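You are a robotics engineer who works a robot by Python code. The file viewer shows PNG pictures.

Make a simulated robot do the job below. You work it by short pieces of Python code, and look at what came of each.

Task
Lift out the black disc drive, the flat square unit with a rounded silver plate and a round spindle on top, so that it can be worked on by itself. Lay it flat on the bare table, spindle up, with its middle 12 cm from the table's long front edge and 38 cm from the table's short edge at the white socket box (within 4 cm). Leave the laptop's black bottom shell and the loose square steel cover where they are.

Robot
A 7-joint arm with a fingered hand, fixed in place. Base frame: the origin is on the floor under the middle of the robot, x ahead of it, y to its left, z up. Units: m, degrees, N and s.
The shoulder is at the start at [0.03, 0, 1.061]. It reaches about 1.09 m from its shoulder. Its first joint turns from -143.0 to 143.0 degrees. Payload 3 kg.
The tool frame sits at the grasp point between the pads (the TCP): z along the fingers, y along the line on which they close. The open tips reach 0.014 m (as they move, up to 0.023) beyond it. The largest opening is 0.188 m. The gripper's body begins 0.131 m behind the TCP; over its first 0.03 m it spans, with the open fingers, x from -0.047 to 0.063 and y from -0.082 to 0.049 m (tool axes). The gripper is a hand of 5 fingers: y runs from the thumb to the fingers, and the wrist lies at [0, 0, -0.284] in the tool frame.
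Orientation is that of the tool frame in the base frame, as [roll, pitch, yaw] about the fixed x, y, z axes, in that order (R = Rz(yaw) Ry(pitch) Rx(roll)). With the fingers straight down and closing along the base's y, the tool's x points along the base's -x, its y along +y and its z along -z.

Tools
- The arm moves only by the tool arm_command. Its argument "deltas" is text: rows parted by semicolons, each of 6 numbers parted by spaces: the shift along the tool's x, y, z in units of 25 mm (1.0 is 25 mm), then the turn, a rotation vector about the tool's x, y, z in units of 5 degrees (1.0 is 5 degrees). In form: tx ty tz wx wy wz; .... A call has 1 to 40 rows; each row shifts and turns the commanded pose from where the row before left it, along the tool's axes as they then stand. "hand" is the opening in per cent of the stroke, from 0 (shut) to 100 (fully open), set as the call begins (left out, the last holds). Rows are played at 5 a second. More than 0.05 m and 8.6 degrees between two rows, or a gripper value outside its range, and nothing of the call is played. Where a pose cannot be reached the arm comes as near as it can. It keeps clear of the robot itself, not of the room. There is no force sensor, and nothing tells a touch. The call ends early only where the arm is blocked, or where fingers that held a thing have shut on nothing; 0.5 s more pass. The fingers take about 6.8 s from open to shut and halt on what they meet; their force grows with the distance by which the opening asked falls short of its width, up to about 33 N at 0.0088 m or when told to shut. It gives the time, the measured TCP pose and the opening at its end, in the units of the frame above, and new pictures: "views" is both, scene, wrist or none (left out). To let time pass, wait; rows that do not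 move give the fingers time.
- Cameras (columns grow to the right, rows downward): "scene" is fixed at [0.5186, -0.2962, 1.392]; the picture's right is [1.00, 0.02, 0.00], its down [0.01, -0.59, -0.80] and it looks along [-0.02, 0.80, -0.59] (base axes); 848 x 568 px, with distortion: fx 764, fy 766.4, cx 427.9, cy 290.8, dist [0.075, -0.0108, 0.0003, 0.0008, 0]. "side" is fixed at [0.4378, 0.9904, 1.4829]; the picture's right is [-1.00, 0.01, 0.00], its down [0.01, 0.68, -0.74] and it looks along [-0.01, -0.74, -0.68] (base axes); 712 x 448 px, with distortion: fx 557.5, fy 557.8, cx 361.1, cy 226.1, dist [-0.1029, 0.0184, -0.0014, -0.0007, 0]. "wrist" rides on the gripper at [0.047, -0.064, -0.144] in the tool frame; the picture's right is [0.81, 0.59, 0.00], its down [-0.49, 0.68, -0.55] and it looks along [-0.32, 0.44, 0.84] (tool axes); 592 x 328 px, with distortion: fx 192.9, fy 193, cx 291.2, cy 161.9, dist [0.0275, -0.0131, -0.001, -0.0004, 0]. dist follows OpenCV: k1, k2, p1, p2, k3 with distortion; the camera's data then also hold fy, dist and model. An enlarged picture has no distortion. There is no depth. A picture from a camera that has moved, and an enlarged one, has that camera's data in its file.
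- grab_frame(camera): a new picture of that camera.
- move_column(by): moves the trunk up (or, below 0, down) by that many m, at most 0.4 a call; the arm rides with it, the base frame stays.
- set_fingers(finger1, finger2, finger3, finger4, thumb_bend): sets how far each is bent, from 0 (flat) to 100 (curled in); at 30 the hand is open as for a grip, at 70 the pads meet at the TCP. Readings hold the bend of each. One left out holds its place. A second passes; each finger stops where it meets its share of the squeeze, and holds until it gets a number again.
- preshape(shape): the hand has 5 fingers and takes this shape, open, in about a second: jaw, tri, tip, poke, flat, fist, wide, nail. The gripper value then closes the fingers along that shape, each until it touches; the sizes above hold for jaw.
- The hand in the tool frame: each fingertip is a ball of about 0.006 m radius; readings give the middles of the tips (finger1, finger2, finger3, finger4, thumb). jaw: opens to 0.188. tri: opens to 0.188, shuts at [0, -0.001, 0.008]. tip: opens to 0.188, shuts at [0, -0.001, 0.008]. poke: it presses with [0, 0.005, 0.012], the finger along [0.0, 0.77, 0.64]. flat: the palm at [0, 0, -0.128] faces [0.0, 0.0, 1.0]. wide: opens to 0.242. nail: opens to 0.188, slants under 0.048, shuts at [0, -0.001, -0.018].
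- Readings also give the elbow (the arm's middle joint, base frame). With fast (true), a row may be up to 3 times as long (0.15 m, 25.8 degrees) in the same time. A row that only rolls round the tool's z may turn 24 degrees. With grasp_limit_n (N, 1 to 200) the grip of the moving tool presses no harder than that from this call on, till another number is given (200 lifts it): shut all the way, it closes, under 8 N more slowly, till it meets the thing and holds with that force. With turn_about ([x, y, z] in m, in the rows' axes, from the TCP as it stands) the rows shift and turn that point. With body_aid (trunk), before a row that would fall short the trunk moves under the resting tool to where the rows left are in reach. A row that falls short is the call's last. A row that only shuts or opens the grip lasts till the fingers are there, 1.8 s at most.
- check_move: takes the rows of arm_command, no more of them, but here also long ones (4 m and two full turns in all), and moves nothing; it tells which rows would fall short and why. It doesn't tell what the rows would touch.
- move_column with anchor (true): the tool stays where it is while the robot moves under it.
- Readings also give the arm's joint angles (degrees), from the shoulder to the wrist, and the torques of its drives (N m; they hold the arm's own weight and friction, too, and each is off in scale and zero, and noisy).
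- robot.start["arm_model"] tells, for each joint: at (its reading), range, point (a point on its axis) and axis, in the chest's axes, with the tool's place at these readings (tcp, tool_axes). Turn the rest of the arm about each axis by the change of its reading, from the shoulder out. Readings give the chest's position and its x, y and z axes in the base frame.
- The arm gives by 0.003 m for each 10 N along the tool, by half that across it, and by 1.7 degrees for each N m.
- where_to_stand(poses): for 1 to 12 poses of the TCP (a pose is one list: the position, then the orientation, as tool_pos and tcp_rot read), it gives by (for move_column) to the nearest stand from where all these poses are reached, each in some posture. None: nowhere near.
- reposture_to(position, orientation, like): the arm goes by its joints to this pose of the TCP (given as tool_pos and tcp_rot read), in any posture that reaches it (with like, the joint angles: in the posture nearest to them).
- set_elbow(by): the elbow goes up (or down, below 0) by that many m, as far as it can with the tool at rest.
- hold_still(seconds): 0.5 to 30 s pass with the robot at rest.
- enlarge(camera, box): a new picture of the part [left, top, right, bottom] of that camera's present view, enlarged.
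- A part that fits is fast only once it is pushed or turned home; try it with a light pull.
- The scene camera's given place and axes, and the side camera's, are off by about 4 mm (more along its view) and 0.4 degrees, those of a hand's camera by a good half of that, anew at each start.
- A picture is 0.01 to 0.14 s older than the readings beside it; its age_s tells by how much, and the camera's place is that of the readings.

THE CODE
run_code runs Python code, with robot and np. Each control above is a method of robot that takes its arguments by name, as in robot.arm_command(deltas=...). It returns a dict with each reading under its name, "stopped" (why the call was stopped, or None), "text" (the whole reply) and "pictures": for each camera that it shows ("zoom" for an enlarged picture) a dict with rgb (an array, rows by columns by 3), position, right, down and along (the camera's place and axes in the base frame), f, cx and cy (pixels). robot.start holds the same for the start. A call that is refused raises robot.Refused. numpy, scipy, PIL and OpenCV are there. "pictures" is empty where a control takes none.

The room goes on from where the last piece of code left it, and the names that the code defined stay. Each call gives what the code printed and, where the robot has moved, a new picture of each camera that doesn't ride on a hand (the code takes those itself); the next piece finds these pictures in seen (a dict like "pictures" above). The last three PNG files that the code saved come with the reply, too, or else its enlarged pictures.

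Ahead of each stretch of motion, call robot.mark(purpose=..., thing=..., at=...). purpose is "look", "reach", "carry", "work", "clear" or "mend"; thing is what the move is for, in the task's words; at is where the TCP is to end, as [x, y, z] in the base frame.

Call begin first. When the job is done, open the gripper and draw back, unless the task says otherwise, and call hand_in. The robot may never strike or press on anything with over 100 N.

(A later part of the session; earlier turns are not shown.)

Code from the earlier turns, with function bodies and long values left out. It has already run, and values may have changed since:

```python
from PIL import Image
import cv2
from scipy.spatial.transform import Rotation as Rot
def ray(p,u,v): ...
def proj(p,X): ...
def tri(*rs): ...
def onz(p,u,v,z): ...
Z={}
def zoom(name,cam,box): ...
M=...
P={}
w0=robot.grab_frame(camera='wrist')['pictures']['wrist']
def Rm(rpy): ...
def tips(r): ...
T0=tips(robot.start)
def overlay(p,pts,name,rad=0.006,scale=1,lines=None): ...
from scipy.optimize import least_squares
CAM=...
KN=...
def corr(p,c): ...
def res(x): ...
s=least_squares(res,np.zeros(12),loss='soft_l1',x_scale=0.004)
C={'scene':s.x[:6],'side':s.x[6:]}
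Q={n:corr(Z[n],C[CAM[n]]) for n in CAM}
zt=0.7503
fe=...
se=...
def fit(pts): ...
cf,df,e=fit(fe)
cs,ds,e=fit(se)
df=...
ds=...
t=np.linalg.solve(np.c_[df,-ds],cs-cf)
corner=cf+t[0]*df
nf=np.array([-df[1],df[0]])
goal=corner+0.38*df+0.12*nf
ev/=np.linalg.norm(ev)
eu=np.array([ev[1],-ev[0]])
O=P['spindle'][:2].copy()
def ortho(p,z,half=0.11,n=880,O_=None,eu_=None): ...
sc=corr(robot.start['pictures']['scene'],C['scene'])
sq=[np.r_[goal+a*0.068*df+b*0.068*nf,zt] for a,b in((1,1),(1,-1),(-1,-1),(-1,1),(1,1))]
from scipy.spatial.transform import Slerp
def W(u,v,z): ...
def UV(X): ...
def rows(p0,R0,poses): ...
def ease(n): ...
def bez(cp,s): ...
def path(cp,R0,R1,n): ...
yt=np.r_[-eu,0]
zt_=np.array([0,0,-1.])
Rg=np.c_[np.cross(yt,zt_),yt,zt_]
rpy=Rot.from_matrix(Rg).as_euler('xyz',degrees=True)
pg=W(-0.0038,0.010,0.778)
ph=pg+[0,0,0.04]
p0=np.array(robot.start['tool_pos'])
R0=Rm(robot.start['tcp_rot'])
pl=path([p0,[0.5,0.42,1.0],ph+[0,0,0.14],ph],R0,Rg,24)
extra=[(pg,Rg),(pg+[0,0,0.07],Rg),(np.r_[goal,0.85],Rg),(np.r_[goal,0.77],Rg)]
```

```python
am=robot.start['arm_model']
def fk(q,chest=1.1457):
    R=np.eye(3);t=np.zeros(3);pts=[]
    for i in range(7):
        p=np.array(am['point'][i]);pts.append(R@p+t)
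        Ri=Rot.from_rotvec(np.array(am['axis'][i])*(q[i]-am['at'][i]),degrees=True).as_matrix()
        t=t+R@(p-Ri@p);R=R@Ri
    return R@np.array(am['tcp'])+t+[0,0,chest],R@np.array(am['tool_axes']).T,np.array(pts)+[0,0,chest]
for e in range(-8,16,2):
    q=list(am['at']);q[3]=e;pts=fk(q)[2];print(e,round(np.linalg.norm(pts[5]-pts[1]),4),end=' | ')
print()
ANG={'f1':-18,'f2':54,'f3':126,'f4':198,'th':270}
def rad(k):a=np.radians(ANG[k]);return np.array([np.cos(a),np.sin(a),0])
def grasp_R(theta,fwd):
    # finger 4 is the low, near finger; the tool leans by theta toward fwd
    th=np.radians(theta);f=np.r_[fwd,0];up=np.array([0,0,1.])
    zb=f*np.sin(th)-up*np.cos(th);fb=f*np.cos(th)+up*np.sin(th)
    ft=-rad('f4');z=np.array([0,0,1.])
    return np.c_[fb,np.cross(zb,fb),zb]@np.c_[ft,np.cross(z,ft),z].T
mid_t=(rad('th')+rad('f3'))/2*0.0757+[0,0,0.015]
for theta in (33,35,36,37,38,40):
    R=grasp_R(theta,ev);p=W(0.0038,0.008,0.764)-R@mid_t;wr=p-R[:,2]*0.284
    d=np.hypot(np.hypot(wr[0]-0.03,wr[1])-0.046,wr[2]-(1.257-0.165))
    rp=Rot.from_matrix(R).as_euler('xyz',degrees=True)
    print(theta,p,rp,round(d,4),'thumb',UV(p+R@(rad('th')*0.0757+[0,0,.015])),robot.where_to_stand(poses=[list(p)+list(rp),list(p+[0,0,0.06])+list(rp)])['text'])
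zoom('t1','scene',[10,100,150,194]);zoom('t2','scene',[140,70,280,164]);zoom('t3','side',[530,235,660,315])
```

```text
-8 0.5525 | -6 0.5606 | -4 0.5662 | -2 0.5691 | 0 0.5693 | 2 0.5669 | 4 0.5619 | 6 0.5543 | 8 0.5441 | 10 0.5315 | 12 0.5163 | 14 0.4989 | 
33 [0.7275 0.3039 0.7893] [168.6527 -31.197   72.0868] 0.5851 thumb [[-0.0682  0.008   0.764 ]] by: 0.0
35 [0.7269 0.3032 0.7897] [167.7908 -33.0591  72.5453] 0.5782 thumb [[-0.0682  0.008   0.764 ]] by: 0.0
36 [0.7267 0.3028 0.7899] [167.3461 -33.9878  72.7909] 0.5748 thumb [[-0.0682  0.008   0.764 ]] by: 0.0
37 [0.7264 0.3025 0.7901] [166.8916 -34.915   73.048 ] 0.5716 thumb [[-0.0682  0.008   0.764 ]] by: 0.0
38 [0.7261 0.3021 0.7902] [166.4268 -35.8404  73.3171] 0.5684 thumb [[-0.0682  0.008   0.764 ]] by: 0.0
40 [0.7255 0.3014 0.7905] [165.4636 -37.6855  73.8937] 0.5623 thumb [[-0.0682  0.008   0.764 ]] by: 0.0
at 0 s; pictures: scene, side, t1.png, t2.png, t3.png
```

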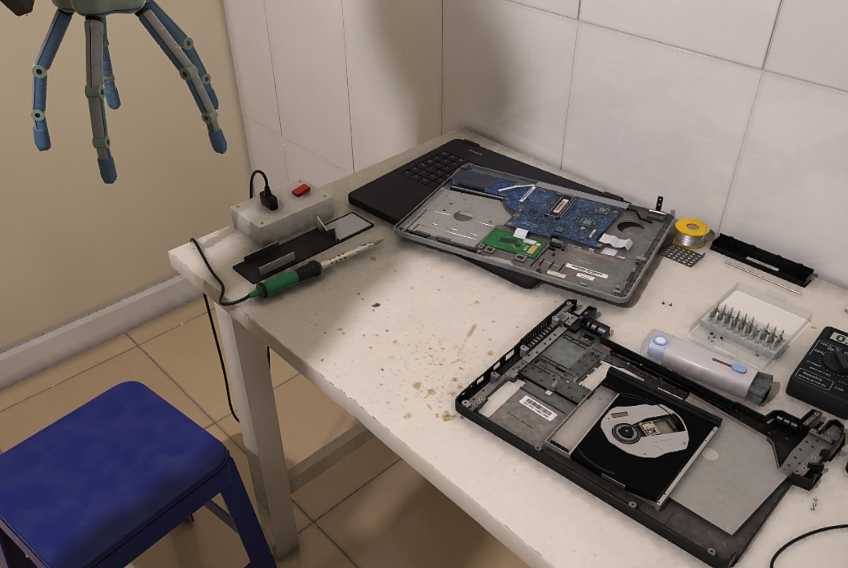

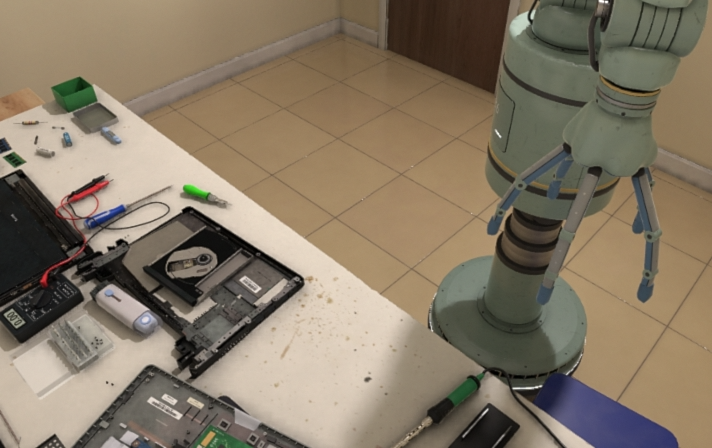

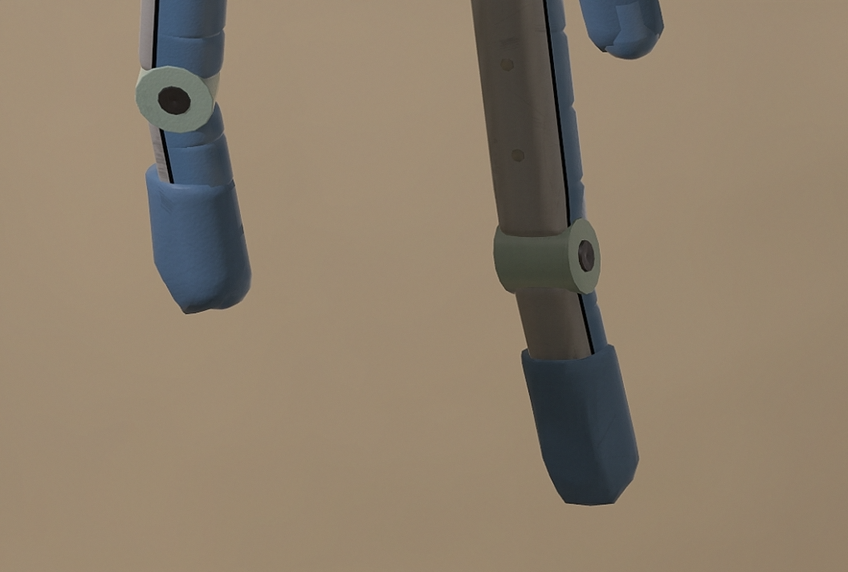

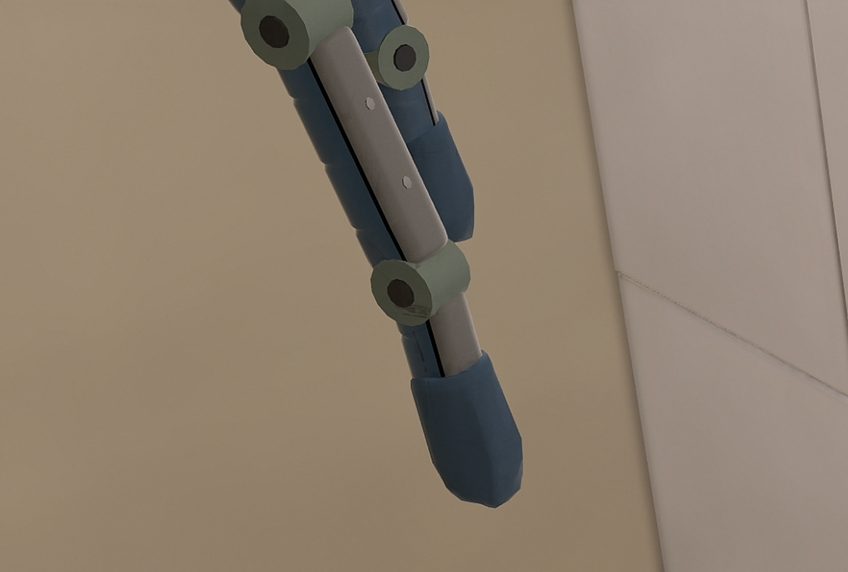

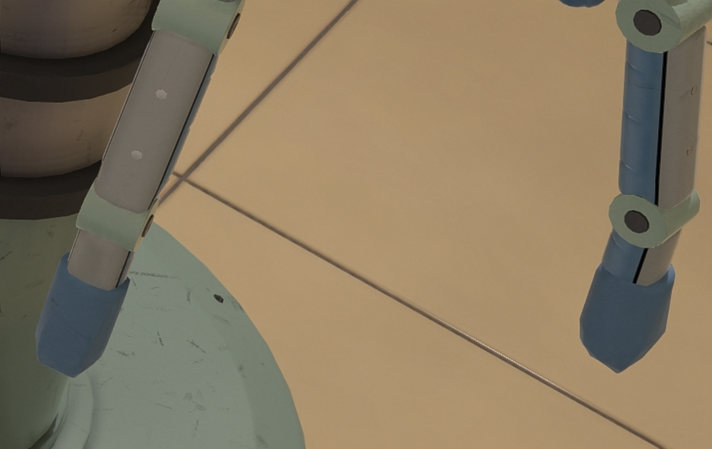

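```python
def lean(R,theta,fwd):
    ax=np.cross([0,0,-1.],np.r_[fwd,0]);return Rot.from_rotvec(ax*theta,degrees=True).as_matrix()@R
def pose6(p,R):return [float(a) for a in list(p)+list(Rot.from_matrix(R).as_euler('xyz',degrees=True))]
er=(pg[:2]-[0.03,0]);er/=np.linalg.norm(er)
for nm,f in(('v',ev),('u',eu),('radial',er)):
    for theta in (0,4,8,10,12,14,16,18,20,24,28,32):
        R=lean(Rg,theta,f)
        print(nm,theta,robot.where_to_stand(poses=[pose6(pg,R)])['text'],robot.where_to_stand(poses=[pose6(pg+[0,0,0.05],R)])['text'])
```

```text
v 0 by: None by: None
v 4 by: None by: None
v 8 by: None by: None
v 10 by: None by: None
v 12 by: None by: None
v 14 by: None by: None
v 16 by: None by: None
v 18 by: None by: None
v 20 by: -0.1 by: -0.1
v 24 by: 0.0 by: 0.0
v 28 by: 0.0 by: 0.0
v 32 by: 0.0 by: 0.0
u 0 by: None by: None
u 4 by: None by: None
u 8 by: None by: None
u 10 by: None by: None
u 12 by: None by: None
u 14 by: None by: None
u 16 by: None by: None
u 18 by: None by: None
u 20 by: None by: None
u 24 by: None by: None
u 28 by: None by: None
u 32 by: None by: None
radial 0 by: None by: None
radial 4 by: None by: None
radial 8 by: None by: None
radial 10 by: None by: None
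radial 12 by: None by: None
radial 14 by: None by: None
radial 16 by: None by: None
radial 18 by: -0.1 by: 0.0
radial 20 by: 0.0 by: 0.0
radial 24 by: 0.0 by: 0.0
radial 28 by: 0.0 by: 0.0
radial 32 by: 0.0 by: 0.0
at 0 s; pictures: scene, side
```

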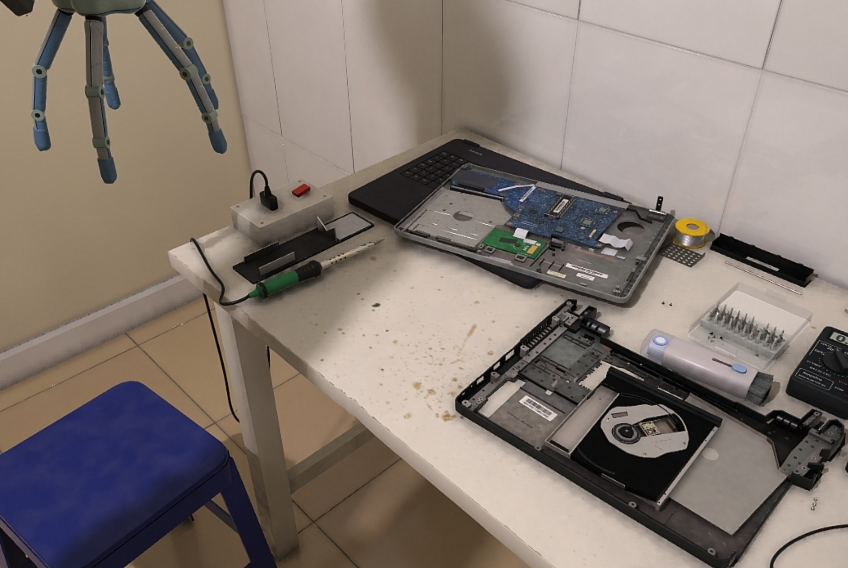

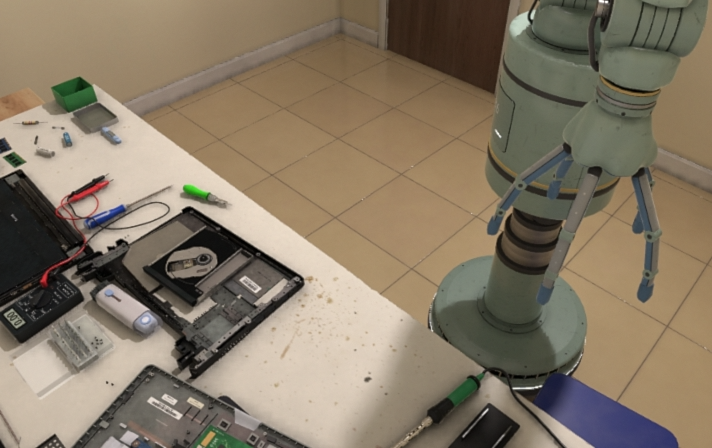

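```python
for theta in (25,26,27,28,30):
    R=grasp_R(theta,ev);p=W(0.0038,0.010,0.765)-R@mid_t;ph=p+[0,0,0.035]
    pl=path([p0,[0.45,0.40,1.0],ph+[-0.02,-0.02,0.12],ph],R0,R,28)
    Rp=grasp_R(theta,nf);pp=np.r_[goal,0.757]-Rp@mid_t
    extra=[(p-[0,0,0.003],R),(p+[0,0,0.06],R),(pp+[0,0,0.07],Rp),(pp,Rp)]
    print(theta,robot.check_move(deltas=rows(p0,R0,pl+extra))['text'])
print(max(np.linalg.norm(a[0]-b[0]) for a,b in zip(pl,pl[1:])),max(Rot.from_matrix(a[1].T@b[1]).magnitude()*57.3 for a,b in zip(pl,pl[1:])))
```

```text
25 would fall short: row 29 (row 29: the arm can't take that pose from this posture; short by 0.019 m and 0.0 degrees; another posture of the arm reaches the last pose; with body_aid the robot looks for a place from which the rows are in reach)
fingertips at the last pose, as now bent (base frame): [[0.478, 0.579, 0.807], [0.561, 0.496, 0.808], [0.515, 0.398, 0.76], [0.404, 0.422, 0.731], [0.381, 0.533, 0.76]]
26 every row is in reach
fingertips at the last pose, as now bent (base frame): [[0.478, 0.579, 0.809], [0.561, 0.496, 0.809], [0.515, 0.399, 0.76], [0.404, 0.422, 0.73], [0.381, 0.533, 0.76]]
27 every row is in reach
fingertips at the last pose, as now bent (base frame): [[0.477, 0.578, 0.81], [0.56, 0.495, 0.811], [0.515, 0.399, 0.76], [0.405, 0.423, 0.728], [0.381, 0.534, 0.76]]
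28 every row is in reach
fingertips at the last pose, as now bent (base frame): [[0.477, 0.578, 0.812], [0.56, 0.494, 0.812], [0.515, 0.399, 0.759], [0.405, 0.423, 0.727], [0.381, 0.534, 0.759]]
30 every row is in reach
fingertips at the last pose, as now bent (base frame): [[0.475, 0.576, 0.815], [0.558, 0.493, 0.815], [0.515, 0.398, 0.759], [0.406, 0.424, 0.725], [0.381, 0.533, 0.759]]
0.0404553666484906 6.083767730216621
at 0 s; pictures: scene, side
```

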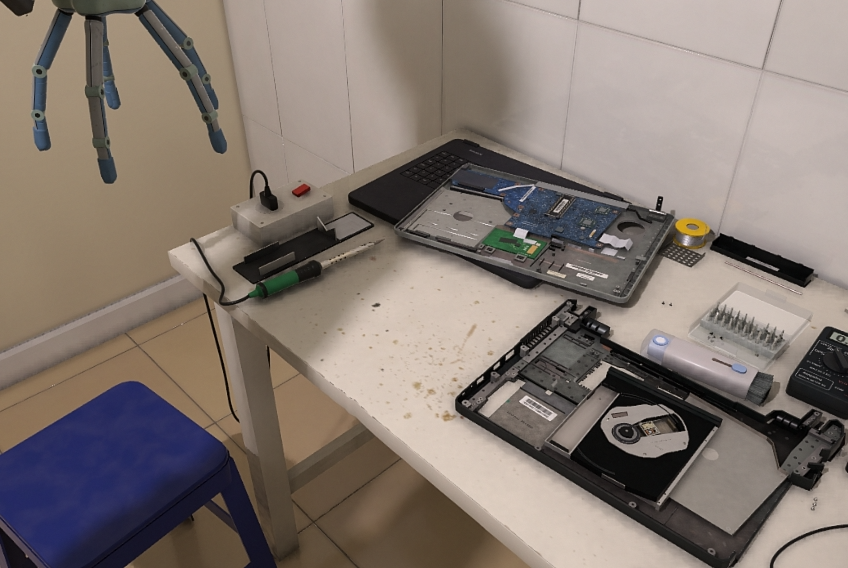

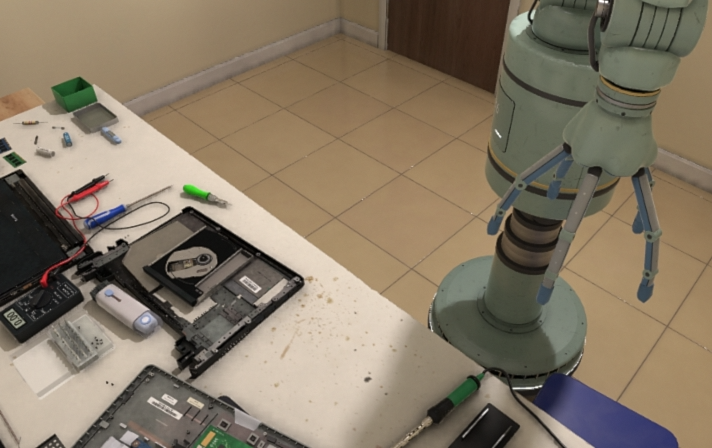

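```python
TH=28
Rg=grasp_R(TH,ev);pg=W(0.0038,0.011,0.765)-Rg@mid_t
robot.mark(purpose='reach',thing='black disc drive',at=[float(a) for a in pg])
r=robot.set_fingers(finger3=37,finger4=85,thumb_bend=37)
print(r['text'])
def rz(r):
    t=np.array(r['fingertips']);return np.array([[b,t[i]@rad(k),t[i,2]] for i,(k,b) in enumerate(zip(ANG,r['bend']))])
print(rz(r))
zoom('e1','scene',[0,0,260,200])
```

```text
time: 1.3
tool_pos: [0.1681, 0.5118, 1.0148]
tcp_rot: [-180.0, 0.0, -180.0]
finger_gap: 0.0943
shape: fingers
bend: [30.0, 30.0, 37.0, 65.0, 37.0]
fingertips: [[0.0949, -0.0314, 0.0082], [0.0584, 0.0811, 0.0085], [-0.0503, 0.0681, 0.0083], [-0.0159, -0.0057, 0.0088], [0.0004, -0.0851, 0.0079]]
joint angles: [-71.1, 15.1, -3.0, 15.4, 4.4, 24.4, -16.0]
joint torques: [1.1, -13.29, 0.99, -3.45, -0.17, 0.43, -0.02]
elbow: [0.1194, 0.3351, 1.4262]
trunk travel left (down, up): [-0.169, 0.321]
chest position: [-0.0004, 0.0005, 1.1457]
chest axes: [[1.0, 0.0, 0.0], [0.0, 1.0, 0.0], [0.0, 0.0, 1.0]]
[[30.      0.1     0.0082]
 [30.      0.0999  0.0085]
 [37.      0.0847  0.0083]
 [65.      0.0169  0.0088]
 [37.      0.0851  0.0079]]
at 1 s; pictures: scene, side, e1.png
```

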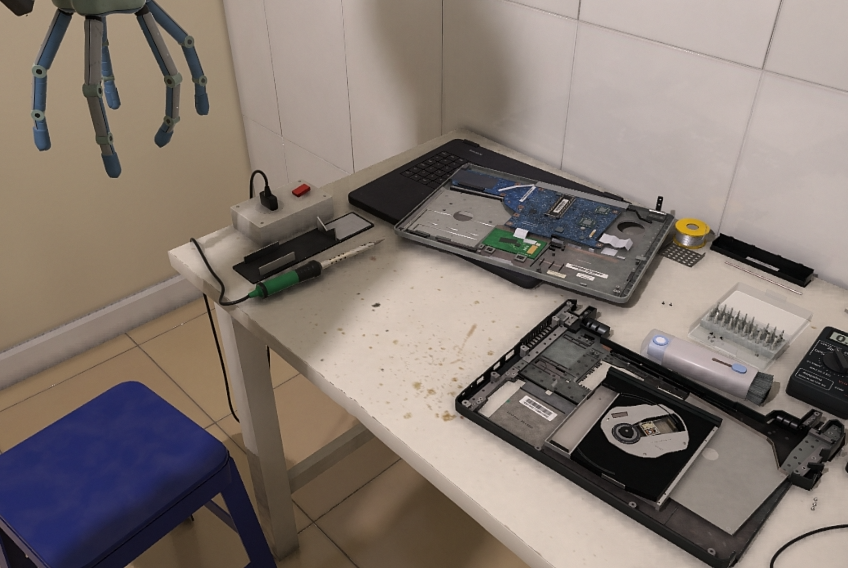

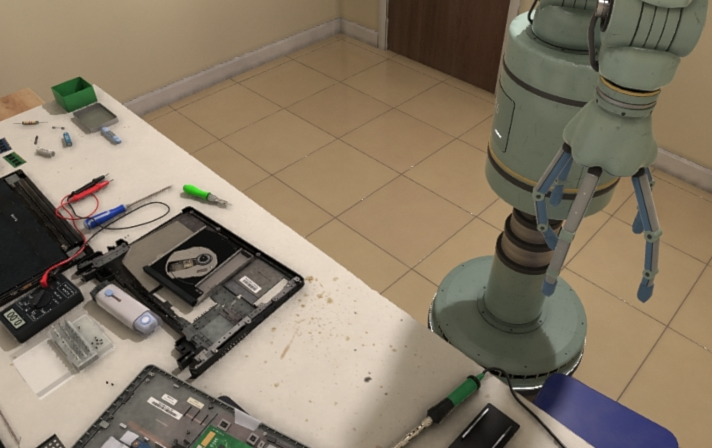

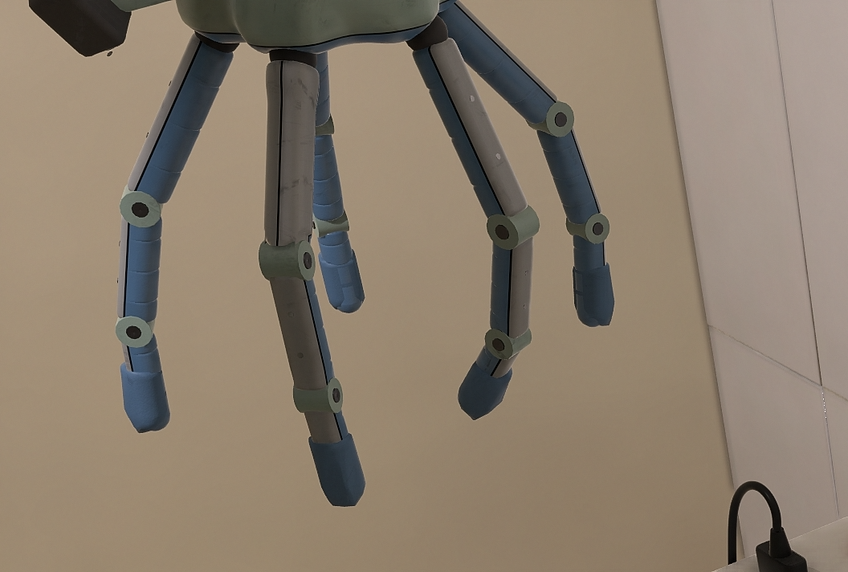

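```python
mid_t=(rad('th')+rad('f3'))/2*0.0757+[0,0,0.0082]
pg=W(0.0038,0.011,0.765)-Rg@mid_t;ph=pg+[0,0,0.030]
p0=np.array(r['tool_pos']);R0=Rm(r['tcp_rot'])
pl=path([p0,[0.45,0.40,1.0],ph+[-0.02,-0.01,0.12],ph],R0,Rg,28)
ck=robot.check_move(deltas=rows(p0,R0,pl+[(pg-[0,0,0.003],Rg)]))['text'];print(ck)
if ck.startswith('every'):
    robot.mark(purpose='reach',thing='black disc drive',at=[float(a) for a in pg])
    r=robot.arm_command(deltas=rows(p0,R0,pl),views='wrist');print(r['text'])
    cmd=(ph,Rg)
    print(ph,Rot.from_matrix(Rg).as_euler('xyz',degrees=True));print(UV(tips(r)));print(rz(r))
    w1=r['pictures']['wrist']
    overlay(w1,[P[k] for k in('spindle','s1','s2','s3','h1','h2','h3','h4','traycorner','rivet')],'w1',rad=0.001,scale=2)
```

```text
every row is in reach
fingertips at the last pose, as now bent (base frame): [[0.735, 0.405, 0.811], [0.827, 0.331, 0.812], [0.783, 0.244, 0.761], [0.727, 0.301, 0.765], [0.659, 0.345, 0.761]]
time: 7.4
tool_pos: [0.7322, 0.3096, 0.8122]
tcp_rot: [170.6, -26.4, 71.1]
finger_gap: 0.0957
shape: fingers
bend: [30.0, 30.0, 37.0, 85.0, 39.0]
fingertips: [[0.0949, -0.0314, 0.0082], [0.0584, 0.0811, 0.0085], [-0.0503, 0.0681, 0.0083], [0.0262, 0.0086, -0.0256], [-0.0007, -0.0884, 0.0075]]
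joint angles: [-25.0, 32.9, 5.5, 0.8, 21.4, 19.0, 27.1]
joint torques: [1.29, -17.63, 1.22, -1.25, 0.3, -0.43, 0.02]
elbow: [0.4504, 0.1375, 1.1605]
joints allow a turn about the tool's z of: [140.0, -210.0]
trunk travel left (down, up): [-0.169, 0.321]
chest position: [-0.0005, 0.0005, 1.1455]
chest axes: [[1.0, -0.0001, 0.0001], [0.0001, 1.0, 0.0], [-0.0001, 0.0, 1.0]]
[0.7328 0.3103 0.8132] [170.6693 -26.519   71.1127]
[[-0.0554  0.1019  0.8426]
 [ 0.0629  0.102   0.8425]
 [ 0.0841  0.007   0.7925]
 [ 0.0039  0.0393  0.8477]
 [-0.08    0.0057  0.7923]]
[[30.      0.1     0.0082]
 [30.      0.0999  0.0085]
 [37.      0.0847  0.0083]
 [85.     -0.0276 -0.0256]
 [39.      0.0884  0.0075]]
at 7 s; pictures: scene, side, w1.png
```

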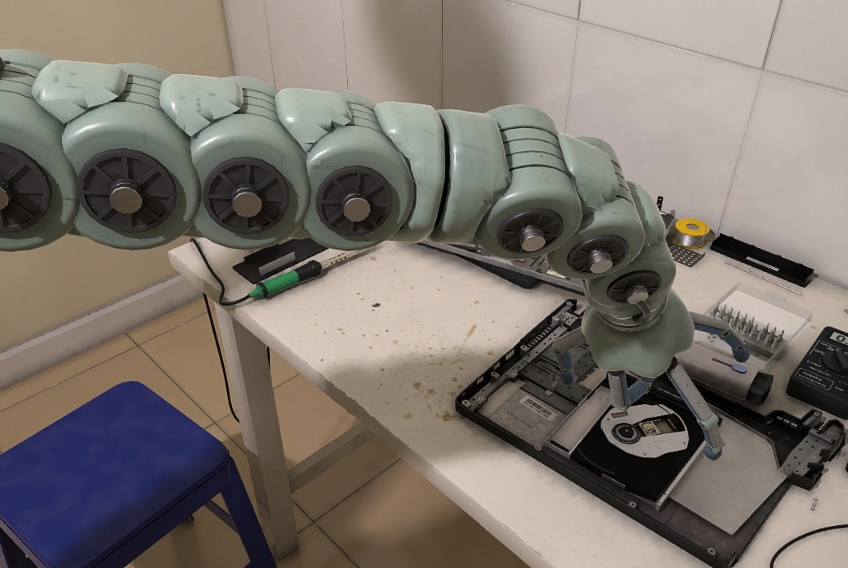

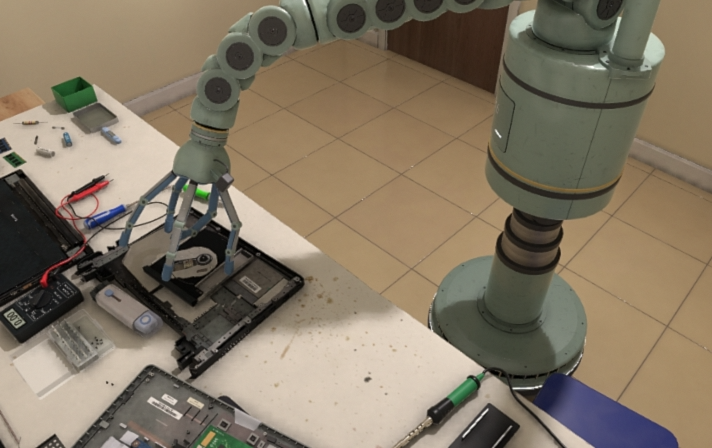

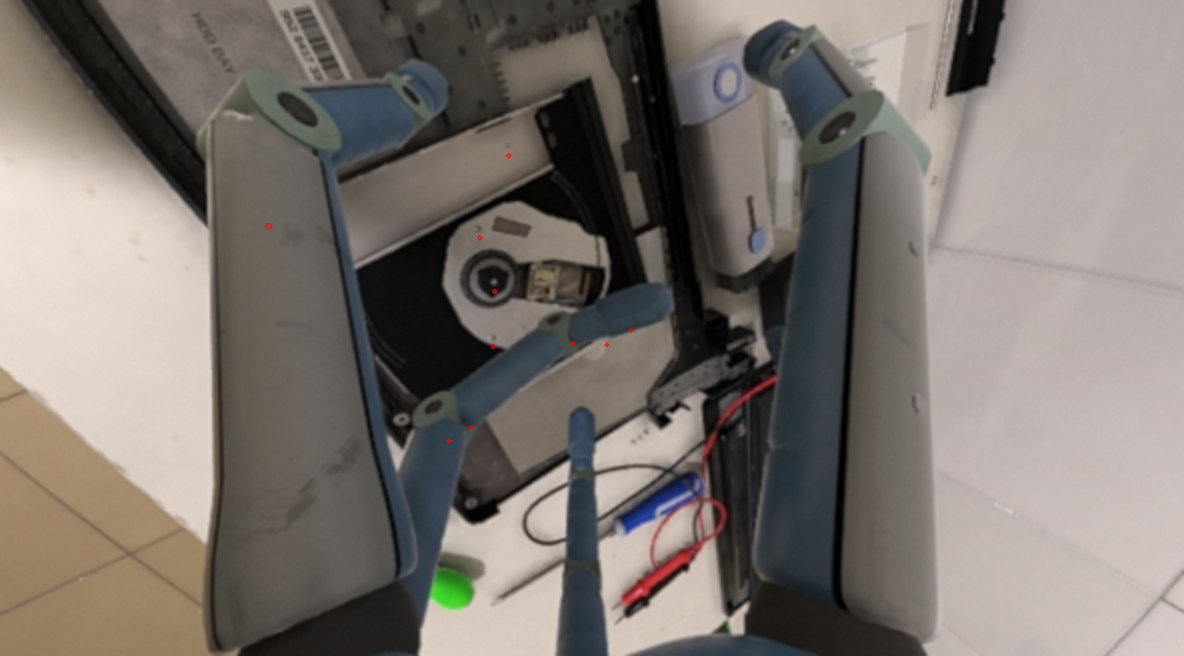

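```python
def zq(name,cam,box):
    p=robot.enlarge(camera=cam,box=box)['pictures']['zoom'];Z[name]=p;CAM[name]=cam;Q[name]=corr(p,C[cam]) if cam in C else p;return Q[name]
T1=tips(r)
overlay(zq('f1','scene',[540,310,760,480]),T1,'f1')
overlay(zq('f2','side',[110,150,290,300]),T1,'f2')
overlay(zq('f3','side',[190,220,290,295]),T1,'f3')
```

```text
at 7 s; pictures: f1.png, f2.png, f3.png
```

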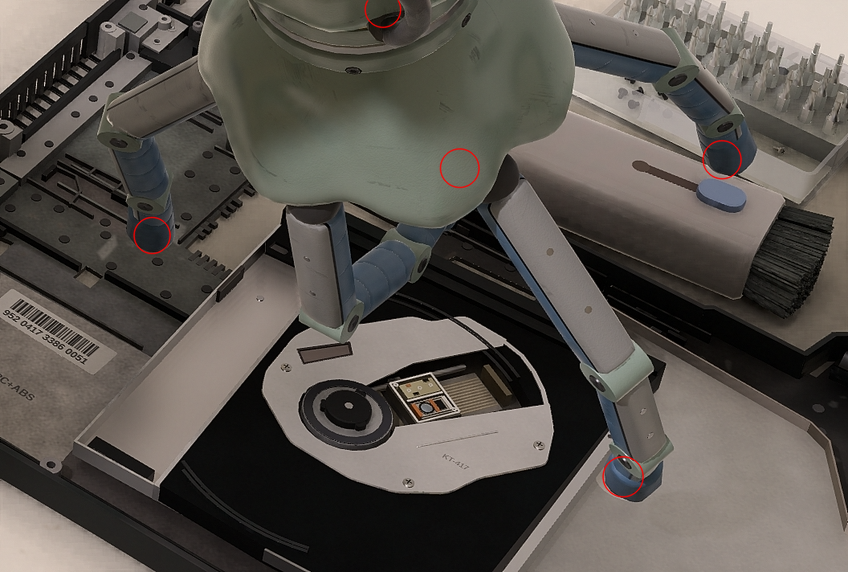

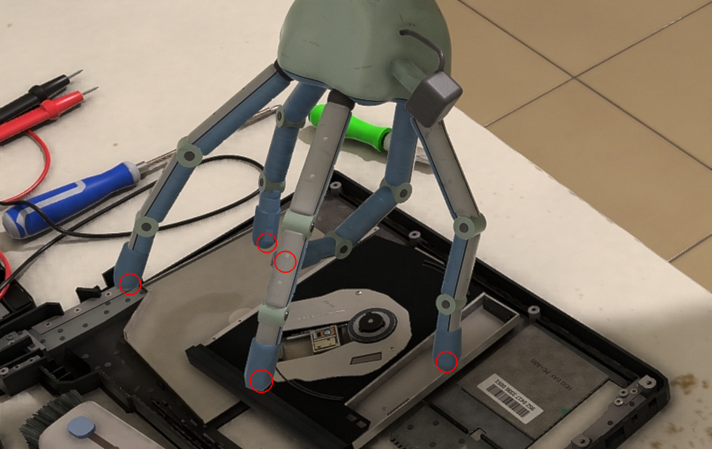

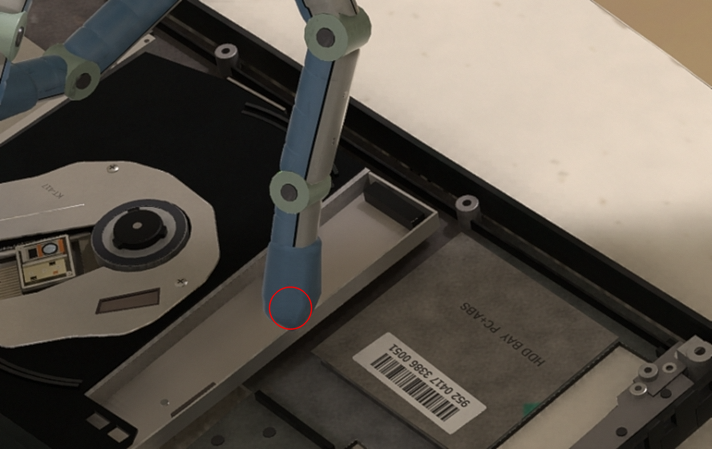

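```python
Z['w0']=w0;Z['w1']=w1
CAM.update({'t1':'scene','t2':'scene','t3':'side','e1':'scene'})
S0=(np.array(robot.start['tool_pos']),Rm(robot.start['tcp_rot']));S1=(np.array(r['tool_pos']),Rm(r['tcp_rot']))
h=lambda u,v:((u+.5)/2-.5,(v+.5)/2-.5)
CAP=[('c2',0,'f1',0,0,(110,57)),('t1',0,'f1',0,1,(174,100)),('c2',0,'th',0,0,(337,128)),('t1',0,'th',0,1,(587,256)),
('t2',0,'f4',0,0,(266,31.5)),('t2',0,'f4',0,1,(400,292)),('t2',0,'f3',0,1,(404,58)),
('c3',0,'f4',0,0,(183,48.5)),('c3',0,'f4',0,1,(123.5,128)),('t3',0,'f2',0,0,(647,22)),('t3',0,'f2',0,1,(636,221.5)),('c3',0,'f1',0,1,(582,45)),
('w0',0,'th',0,0,h(327,128)),('w0',0,'th',0,1,h(369,47)),('w0',0,'f1',0,0,h(837,127)),('w0',0,'f1',0,1,h(791,50)),
('e1',0,'th',1,0,(306.5,260)),('e1',0,'th',1,1,(336,396)),('e1',0,'f3',1,0,(560,119)),('e1',0,'f3',1,1,(597,229)),
('f1',1,'f3',1,0,(596,382)),('f1',1,'f3',1,1,(627,465)),('f1',1,'th',2,0,(121,140)),('f1',1,'th',2,1,(143,206)),('f1',1,'f2',0,0,(679,80)),('f1',1,'f2',0,1,(726,127)),
('f2',1,'f2',0,0,(188.5,156)),('f2',1,'f2',0,1,(146,227)),('f3',1,'th',2,0,(325.5,37.5)),('f3',1,'th',2,1,(288,192)),
('w1',1,'th',2,0,h(295,108)),('w1',1,'th',2,1,h(411,94))]
WM={'spindle':h(493.5,281.5),'s1':h(479,228.5),'s2':h(493,338),'rivet':h(508,146),'boss':h(402,419),'boss3':h(471,501)}
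def wcam(p,Sm,St,c):
    # camera in the tool frame (from the reading), mount correction c, then true tool pose St
    q=dict(p);Rc=Rot.from_rotvec(c[3:]).as_matrix()
    q['position']=St[0]+St[1]@(WT['position']+c[:3])
    for k in('right','down','along'):q[k]=St[1]@Rc@WT[k]
    return q
for p,S in((w0,S0),(w1,S1)):print(S[1].T@(p['position']-S[0]),S[1].T@p['along'])
WT={'position':np.array([0.0467,-0.0643,-0.144])};WT.update({k:S0[1].T@w0[k] for k in('right','down','along')})
def unpack(x):
    Cc={'scene':x[:6],'side':x[6:12]}
    S=[(S0[0]+x[18:21],Rot.from_rotvec(x[21:24]).as_matrix()@S0[1]),(S1[0]+x[24:27],Rot.from_rotvec(x[27:30]).as_matrix()@S1[1])]
    Qq={n:corr(Z[n],Cc[CAM[n]]) for n in CAM}
    Qq['w0']=wcam(w0,S0,S[0],x[12:18]);Qq['w1']=wcam(w1,S1,S[1],x[12:18])
    return Cc,S,Qq,x[30:42].reshape(3,2,2),x[42:44]
def res2(x,show=False):
    Cc,S,Qq,J,w=unpack(x);rr=[]
    for k,v in M.items():
        if k in('bez1','bez2'):continue
        rs=[ray(Qq[n],u,w_) for n,u,w_ in v];X,_=tri(*rs)
        for o,d in rs:rr+=list(np.cross(X-o,d)/0.0003)
        if k in WM:
            o,d=ray(Qq['w1'],*WM[k]);rr+=list(np.cross(X-o,d)/0.0006)
            if show:print(k,round(np.linalg.norm(np.cross(X-o,d))*1000,2),end='; ')
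    for n,si,f,b,j,uv in CAP:
        o,d=ray(Qq[n],*uv);p,R=S[si]
        X=p+R@(rad(f)*J[b,j,0]+[0,0,J[b,j,1]]);a=R@np.cross([0,0,1],rad(f));X=X+a*np.sign(a@(o-X))*w[j]
        rr+=list(np.cross(X-o,d)/0.0004)
        if show:print(n,f,j,round(np.linalg.norm(np.cross(X-o,d))*1000,2),end='; ')
    for c in Cc.values(): rr+=list(c[:3]/0.005)+list(c[3:]/np.radians(0.35))
    rr+=list(x[12:15]/0.0025)+list(x[15:18]/np.radians(0.25))
    for i in(18,24):rr+=list(x[i:i+3]/0.0005)+list(x[i+3:i+6]/np.radians(0.1))
    return np.array(rr)
x0=np.r_[s.x,np.zeros(18),[0.075,-0.07,0.093,-0.026]*3,0.008,0.007]
s2=least_squares(res2,x0,loss='soft_l1',x_scale=0.003);res2(s2.x,True);print()
C,S,Q,J,wcap=unpack(s2.x);print(s2.x[:30].reshape(-1,3));print(J,wcap)
for k,v in M.items():
    X,e=tri(*[ray(Q[n],u,w) for n,u,w in v]);P[k]=X;print(k,UV(X)[0],np.round(e,4))
```

```text
[ 0.046  -0.0656 -0.1436] [-0.3209  0.4414  0.8379]
[ 0.0484 -0.0643 -0.1444] [-0.3209  0.4414  0.8381]
spindle 0.28; s1 0.45; s2 0.26; rivet 0.33; boss 0.21; boss3 0.73; c2 f1 0 0.03; t1 f1 1 0.41; c2 th 0 0.27; t1 th 1 0.41; t2 f4 0 1.04; t2 f4 1 0.18; t2 f3 1 0.03; c3 f4 0 0.1; c3 f4 1 0.46; t3 f2 0 0.16; t3 f2 1 0.25; c3 f1 1 32.45; w0 th 0 0.22; w0 th 1 0.47; w0 f1 0 0.3; w0 f1 1 0.13; e1 th 0 0.92; e1 th 1 1.13; e1 f3 0 0.14; e1 f3 1 0.35; f1 f3 0 0.33; f1 f3 1 1.1; f1 th 0 1.05; f1 th 1 0.42; f1 f2 0 0.23; f1 f2 1 0.12; f2 f2 0 0.24; f2 f2 1 0.27; f3 th 0 0.38; f3 th 1 0.19; w1 th 0 0.09; w1 th 1 0.34; 
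[[-0.0016  0.0068 -0.0079]
 [-0.0021  0.006   0.0041]
 [-0.0028  0.      0.0008]
 [ 0.0023 -0.0018 -0.0029]
 [-0.0013  0.0018  0.0001]
 [ 0.0001  0.0029 -0.0028]
 [-0.     -0.     -0.0001]
 [-0.0007  0.0003  0.0007]
 [ 0.0001 -0.      0.0001]
 [ 0.0007  0.0006 -0.0012]]
[[[ 0.0805 -0.0731]
  [ 0.096  -0.0275]]

 [[ 0.0822 -0.075 ]
  [ 0.0907 -0.0272]]

 [[ 0.0841 -0.0757]
  [ 0.0843 -0.0273]]] [0.0071 0.0066]
spindle [-0.0011  0.0011  0.7678] [0.0001 0.0001]
s1 [-0.0265  0.0066  0.764 ] [0.0001 0.0001]
s2 [ 0.0275 -0.0124  0.7643] [0.0002 0.0002]
s3 [0.0516 0.0285 0.7641] [0.0001 0.0001]
h1 [ 0.0669 -0.0582  0.7625] [0. 0.]
h2 [ 0.0668 -0.0446  0.7626] [0.0001 0.0001]
h3 [0.0669 0.0486 0.7619] [0.0002 0.0002]
h4 [0.0668 0.0672 0.7624] [0. 0.]
traycorner [-0.063  -0.0628  0.7607] [0.0003 0.0003]
wallend [-0.0375  0.0513  0.7624] [0. 0.]
bez1 [-0.0666  0.0811  0.7671] [0.0008 0.0008]
bez2 [0.068  0.0856 0.7666] [0. 0.]
rivet [-0.0527  0.0368  0.756 ] [0. 0.]
boss [ 0.0472 -0.0731  0.7577] [0. 0.]
boss2 [-0.0643 -0.0732  0.7583] [0.0002 0.0002]
coverhole [ 0.1287 -0.0367  0.7551] [0.0004 0.0004]
boss3 [ 0.1267 -0.0727  0.7577] [0.0002 0.0002]
stain [-0.379   0.0041  0.7487] [0.0001 0.0001 0.0001]
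st2 [-0.3301 -0.0262  0.7481] [0.0002 0.0002]
st3 [-0.3531 -0.1197  0.7483] [0.0001 0.0001]
st4 [-0.2836 -0.0847  0.7481] [0.0003 0.0003]
st5 [-0.4153  0.0068  0.7483] [0.0002 0.0002]
st6 [-0.3064 -0.0353  0.7483] [0.0002 0.0002]
st7 [-0.2048 -0.0408  0.7486] [0.0001 0.0001]
boss4 [-0.1642 -0.0717  0.7605] [0.0004 0.0004]
stand1 [-0.5498 -0.0555  0.7647] [0.0002 0.0002]
stand2 [-0.589  -0.0509  0.7646] [0. 0.]
at 7 s; pictures: none, as the robot has not moved
```

```python
CAP=[(n,si,f,b,(0 if (n=='c3' and f=='f1') else j),uv) for n,si,f,b,j,uv in CAP if not(n=='e1' and f=='th')]
ST=['stain','st2','st3','st4','st5','st6','st7']
def res3(x,show=False):
    rr=res2(x,show);Qq=unpack(x)[2]
    zz=np.array([tri(*[ray(Qq[n],u,w) for n,u,w in M[k]])[0][2] for k in ST])
    zb=np.array([tri(*[ray(Qq[n],u,w) for n,u,w in M[k]])[0][2] for k in('boss','boss2','boss3')])
    return np.r_[rr,(zz-zz.mean())/0.0003,(zb-zb.mean())/0.0003]
s3=least_squares(res3,s2.x,loss='soft_l1',x_scale=0.003);res3(s3.x,True);print()
C,S,Q,J,wcap=unpack(s3.x);print(s3.x[:30].reshape(-1,3));print(J,wcap)
for k,v in M.items():
    X,e=tri(*[ray(Q[n],u,w) for n,u,w in v]);P[k]=X;print(k,UV(X)[0],np.round(e,4))
cov=np.linalg.inv(s3.jac.T@s3.jac)
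sm=np.random.multivariate_normal(s3.x,cov,60)
print(np.std([UV(tri(*[ray(unpack(x)[2][n],u,w) for n,u,w in M['spindle']])[0])[0] for x in sm],0))
```

```text
spindle 0.26; s1 0.39; s2 0.26; rivet 0.28; boss 0.18; boss3 0.68; c2 f1 0 0.17; t1 f1 1 0.33; c2 th 0 0.24; t1 th 1 0.16; t2 f4 0 0.81; t2 f4 1 0.29; t2 f3 1 0.13; c3 f4 0 0.04; c3 f4 1 0.4; t3 f2 0 0.03; t3 f2 1 0.21; c3 f1 0 0.43; w0 th 0 0.24; w0 th 1 0.56; w0 f1 0 0.22; w0 f1 1 0.08; e1 f3 0 0.06; e1 f3 1 0.82; f1 f3 0 0.07; f1 f3 1 0.44; f1 th 0 1.21; f1 th 1 0.42; f1 f2 0 0.08; f1 f2 1 0.18; f2 f2 0 0.09; f2 f2 1 0.26; f3 th 0 0.43; f3 th 1 0.2; w1 th 0 0.08; w1 th 1 0.34; 
[[-0.001   0.0074 -0.0065]
 [-0.0038  0.0066  0.0047]
 [-0.0026  0.0009 -0.0001]
 [ 0.0003 -0.0008 -0.0022]
 [-0.0011  0.0017  0.    ]
 [-0.0007  0.001  -0.0027]
 [-0.0001 -0.     -0.0001]
 [ 0.0003  0.0001  0.    ]
 [ 0.0001 -0.      0.0002]
 [ 0.0001  0.0006 -0.0005]]
[[[ 0.0806 -0.0735]
  [ 0.096  -0.0275]]

 [[ 0.0821 -0.0749]
  [ 0.0913 -0.0266]]

 [[ 0.0841 -0.0761]
  [ 0.0843 -0.0275]]] [0.0073 0.0066]
spindle [-0.0009  0.0008  0.768 ] [0.0001 0.0001]
s1 [-0.0264  0.0062  0.7642] [0.0001 0.0001]
s2 [ 0.0277 -0.0127  0.7645] [0.0002 0.0002]
s3 [0.0518 0.0282 0.7643] [0.0001 0.0001]
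h1 [ 0.0671 -0.0584  0.7629] [0. 0.]
h2 [ 0.067  -0.0449  0.7629] [0.0001 0.0001]
h3 [0.0671 0.0484 0.7621] [0.0002 0.0002]
h4 [0.0669 0.067  0.7625] [0. 0.]
traycorner [-0.0627 -0.0631  0.761 ] [0.0003 0.0003]
wallend [-0.0373  0.051   0.7625] [0. 0.]
bez1 [-0.0665  0.0807  0.7671] [0.0008 0.0008]
bez2 [0.0681 0.0853 0.7667] [0.0001 0.0001]
rivet [-0.0526  0.0364  0.7561] [0. 0.]
boss [ 0.0475 -0.0735  0.7581] [0. 0.]
boss2 [-0.0641 -0.0736  0.7587] [0.0002 0.0002]
coverhole [ 0.1289 -0.0369  0.7555] [0.0004 0.0004]
boss3 [ 0.127  -0.073   0.7581] [0.0001 0.0001]
stain [-0.3788  0.0035  0.7486] [0.0001 0.0001 0.0001]
st2 [-0.3299 -0.0268  0.7482] [0.0002 0.0002]
st3 [-0.3528 -0.1203  0.7485] [0.0001 0.0001]
st4 [-0.2833 -0.0853  0.7484] [0.0003 0.0003]
st5 [-0.4151  0.0061  0.7483] [0.0002 0.0002]
st6 [-0.3062 -0.0358  0.7484] [0.0002 0.0002]
st7 [-0.2046 -0.0413  0.7488] [0.0001 0.0001]
boss4 [-0.1639 -0.0721  0.7608] [0.0004 0.0004]
stand1 [-0.5495 -0.0562  0.7647] [0.0002 0.0002]
stand2 [-0.5888 -0.0516  0.7646] [0. 0.]
[0.0005 0.001  0.0018]
at 7 s; pictures: none, as the robot has not moved
```

```python
def Tw(Sx,r_):return Sx[0]+np.array(r_['fingertips'])@Sx[1].T
def nail(Sx,f,rr,zz,hw=0.0042):
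    a=np.cross([0,0,1],rad(f));return [Sx[0]+Sx[1]@(rad(f)*rr+[0,0,zz]+a*k*hw) for k in(-1,1)]
Tn=np.array([S[0][0]+S[0][1]@(rad(f)*0.1+[0,0,0.0082]) for f in ANG])
L=[nail(S[0],f,0.104,0.0142) for f in ANG]
for n in('t1','t2','t3'):overlay(Q[n],Tn,'o'+n,lines=L)
ims=[np.array(Image.open('ot1.png'))[170:350,110:290],np.array(Image.open('ot1.png'))[350:530,500:680],np.array(Image.open('ot2.png'))[350:530,380:560],np.array(Image.open('ot3.png'))[220:400,0:180],np.array(Image.open('ot3.png'))[220:400,532:712],np.array(Image.open('ot1.png'))[0:180,530:710]]
Image.fromarray(cv2.resize(np.vstack([np.hstack(ims[:3]),np.hstack(ims[3:])]),None,fx=2,fy=2,interpolation=cv2.INTER_CUBIC)).save('o1.png')
T1=Tw(S[1],r)
overlay(zq('g1','scene',[650,405,790,499]),T1,'g1')
overlay(zq('g2','side',[130,190,248,264]),T1,'g2')
```

```text
at 7 s; pictures: o1.png, g1.png, g2.png
```

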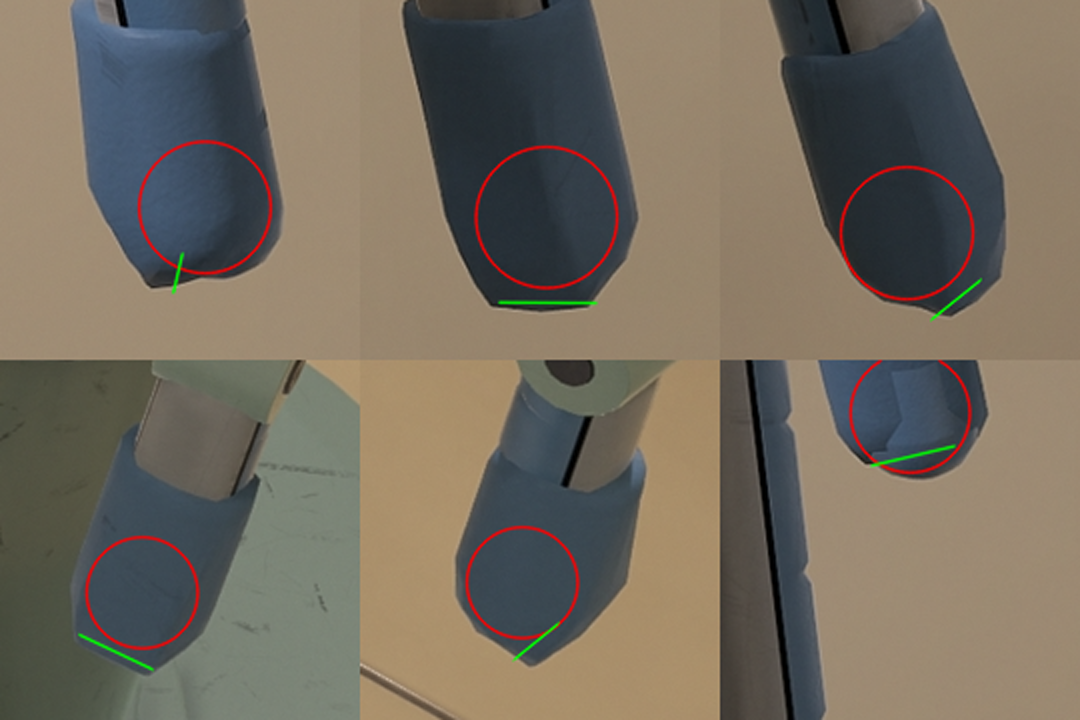

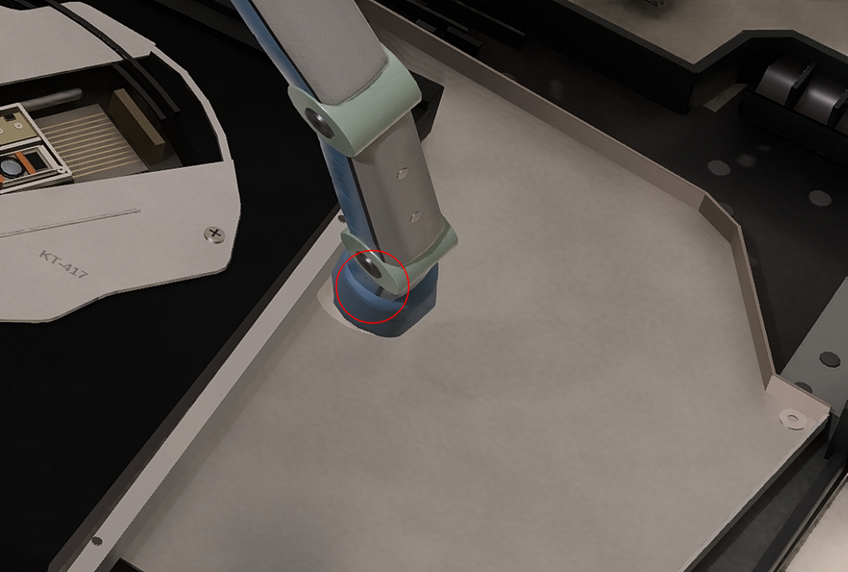

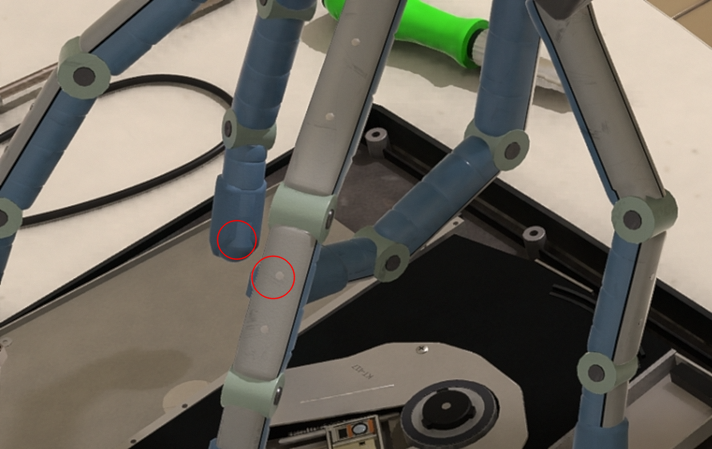

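```python
r=robot.set_fingers(finger3=39.3,thumb_bend=39.3);print(r['text']);print(rz(r));print(UV(tips(r)))
T1=Tw(S[1],r)
overlay(zq('h1','scene',[540,310,760,480]),T1,'h1')
overlay(zq('h2','side',[140,180,290,290]),T1,'h2')
w2=robot.grab_frame(camera='wrist')['pictures']['wrist']
overlay(wcam(w2,None,S[1],s3.x[12:18]),T1,'w2',scale=2)
```

```text
time: 8.3
tool_pos: [0.7342, 0.3092, 0.8128]
tcp_rot: [170.5, -26.5, 71.2]
finger_gap: 0.092
shape: fingers
bend: [30.0, 30.0, 39.0, 85.0, 41.0]
fingertips: [[0.0949, -0.0314, 0.0082], [0.0584, 0.0811, 0.0085], [-0.0476, 0.0651, 0.0085], [0.0262, 0.0086, -0.0256], [-0.0002, -0.0799, 0.0076]]
joint angles: [-25.0, 33.0, 5.6, 0.6, 21.4, 19.1, 27.1]
joint torques: [1.03, -16.5, 0.74, -4.46, 0.39, 0.05, -0.01]
elbow: [0.4504, 0.1375, 1.1605]
trunk travel left (down, up): [-0.169, 0.321]
chest position: [-0.0004, 0.0005, 1.1455]
chest axes: [[1.0, 0.0, 0.0], [0.0, 1.0, 0.0], [0.0, 0.0, 1.0]]
[[30.      0.1     0.0082]
 [30.      0.0999  0.0085]
 [39.      0.0806  0.0085]
 [85.     -0.0276 -0.0256]
 [41.      0.0799  0.0076]]
[[-0.0537  0.1028  0.8433]
 [ 0.0646  0.103   0.8433]
 [ 0.0823  0.0096  0.7937]
 [ 0.0056  0.0401  0.8484]
 [-0.0703  0.0094  0.7942]]
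at 8 s; pictures: scene, side, h1.png, h2.png, w2.png
```

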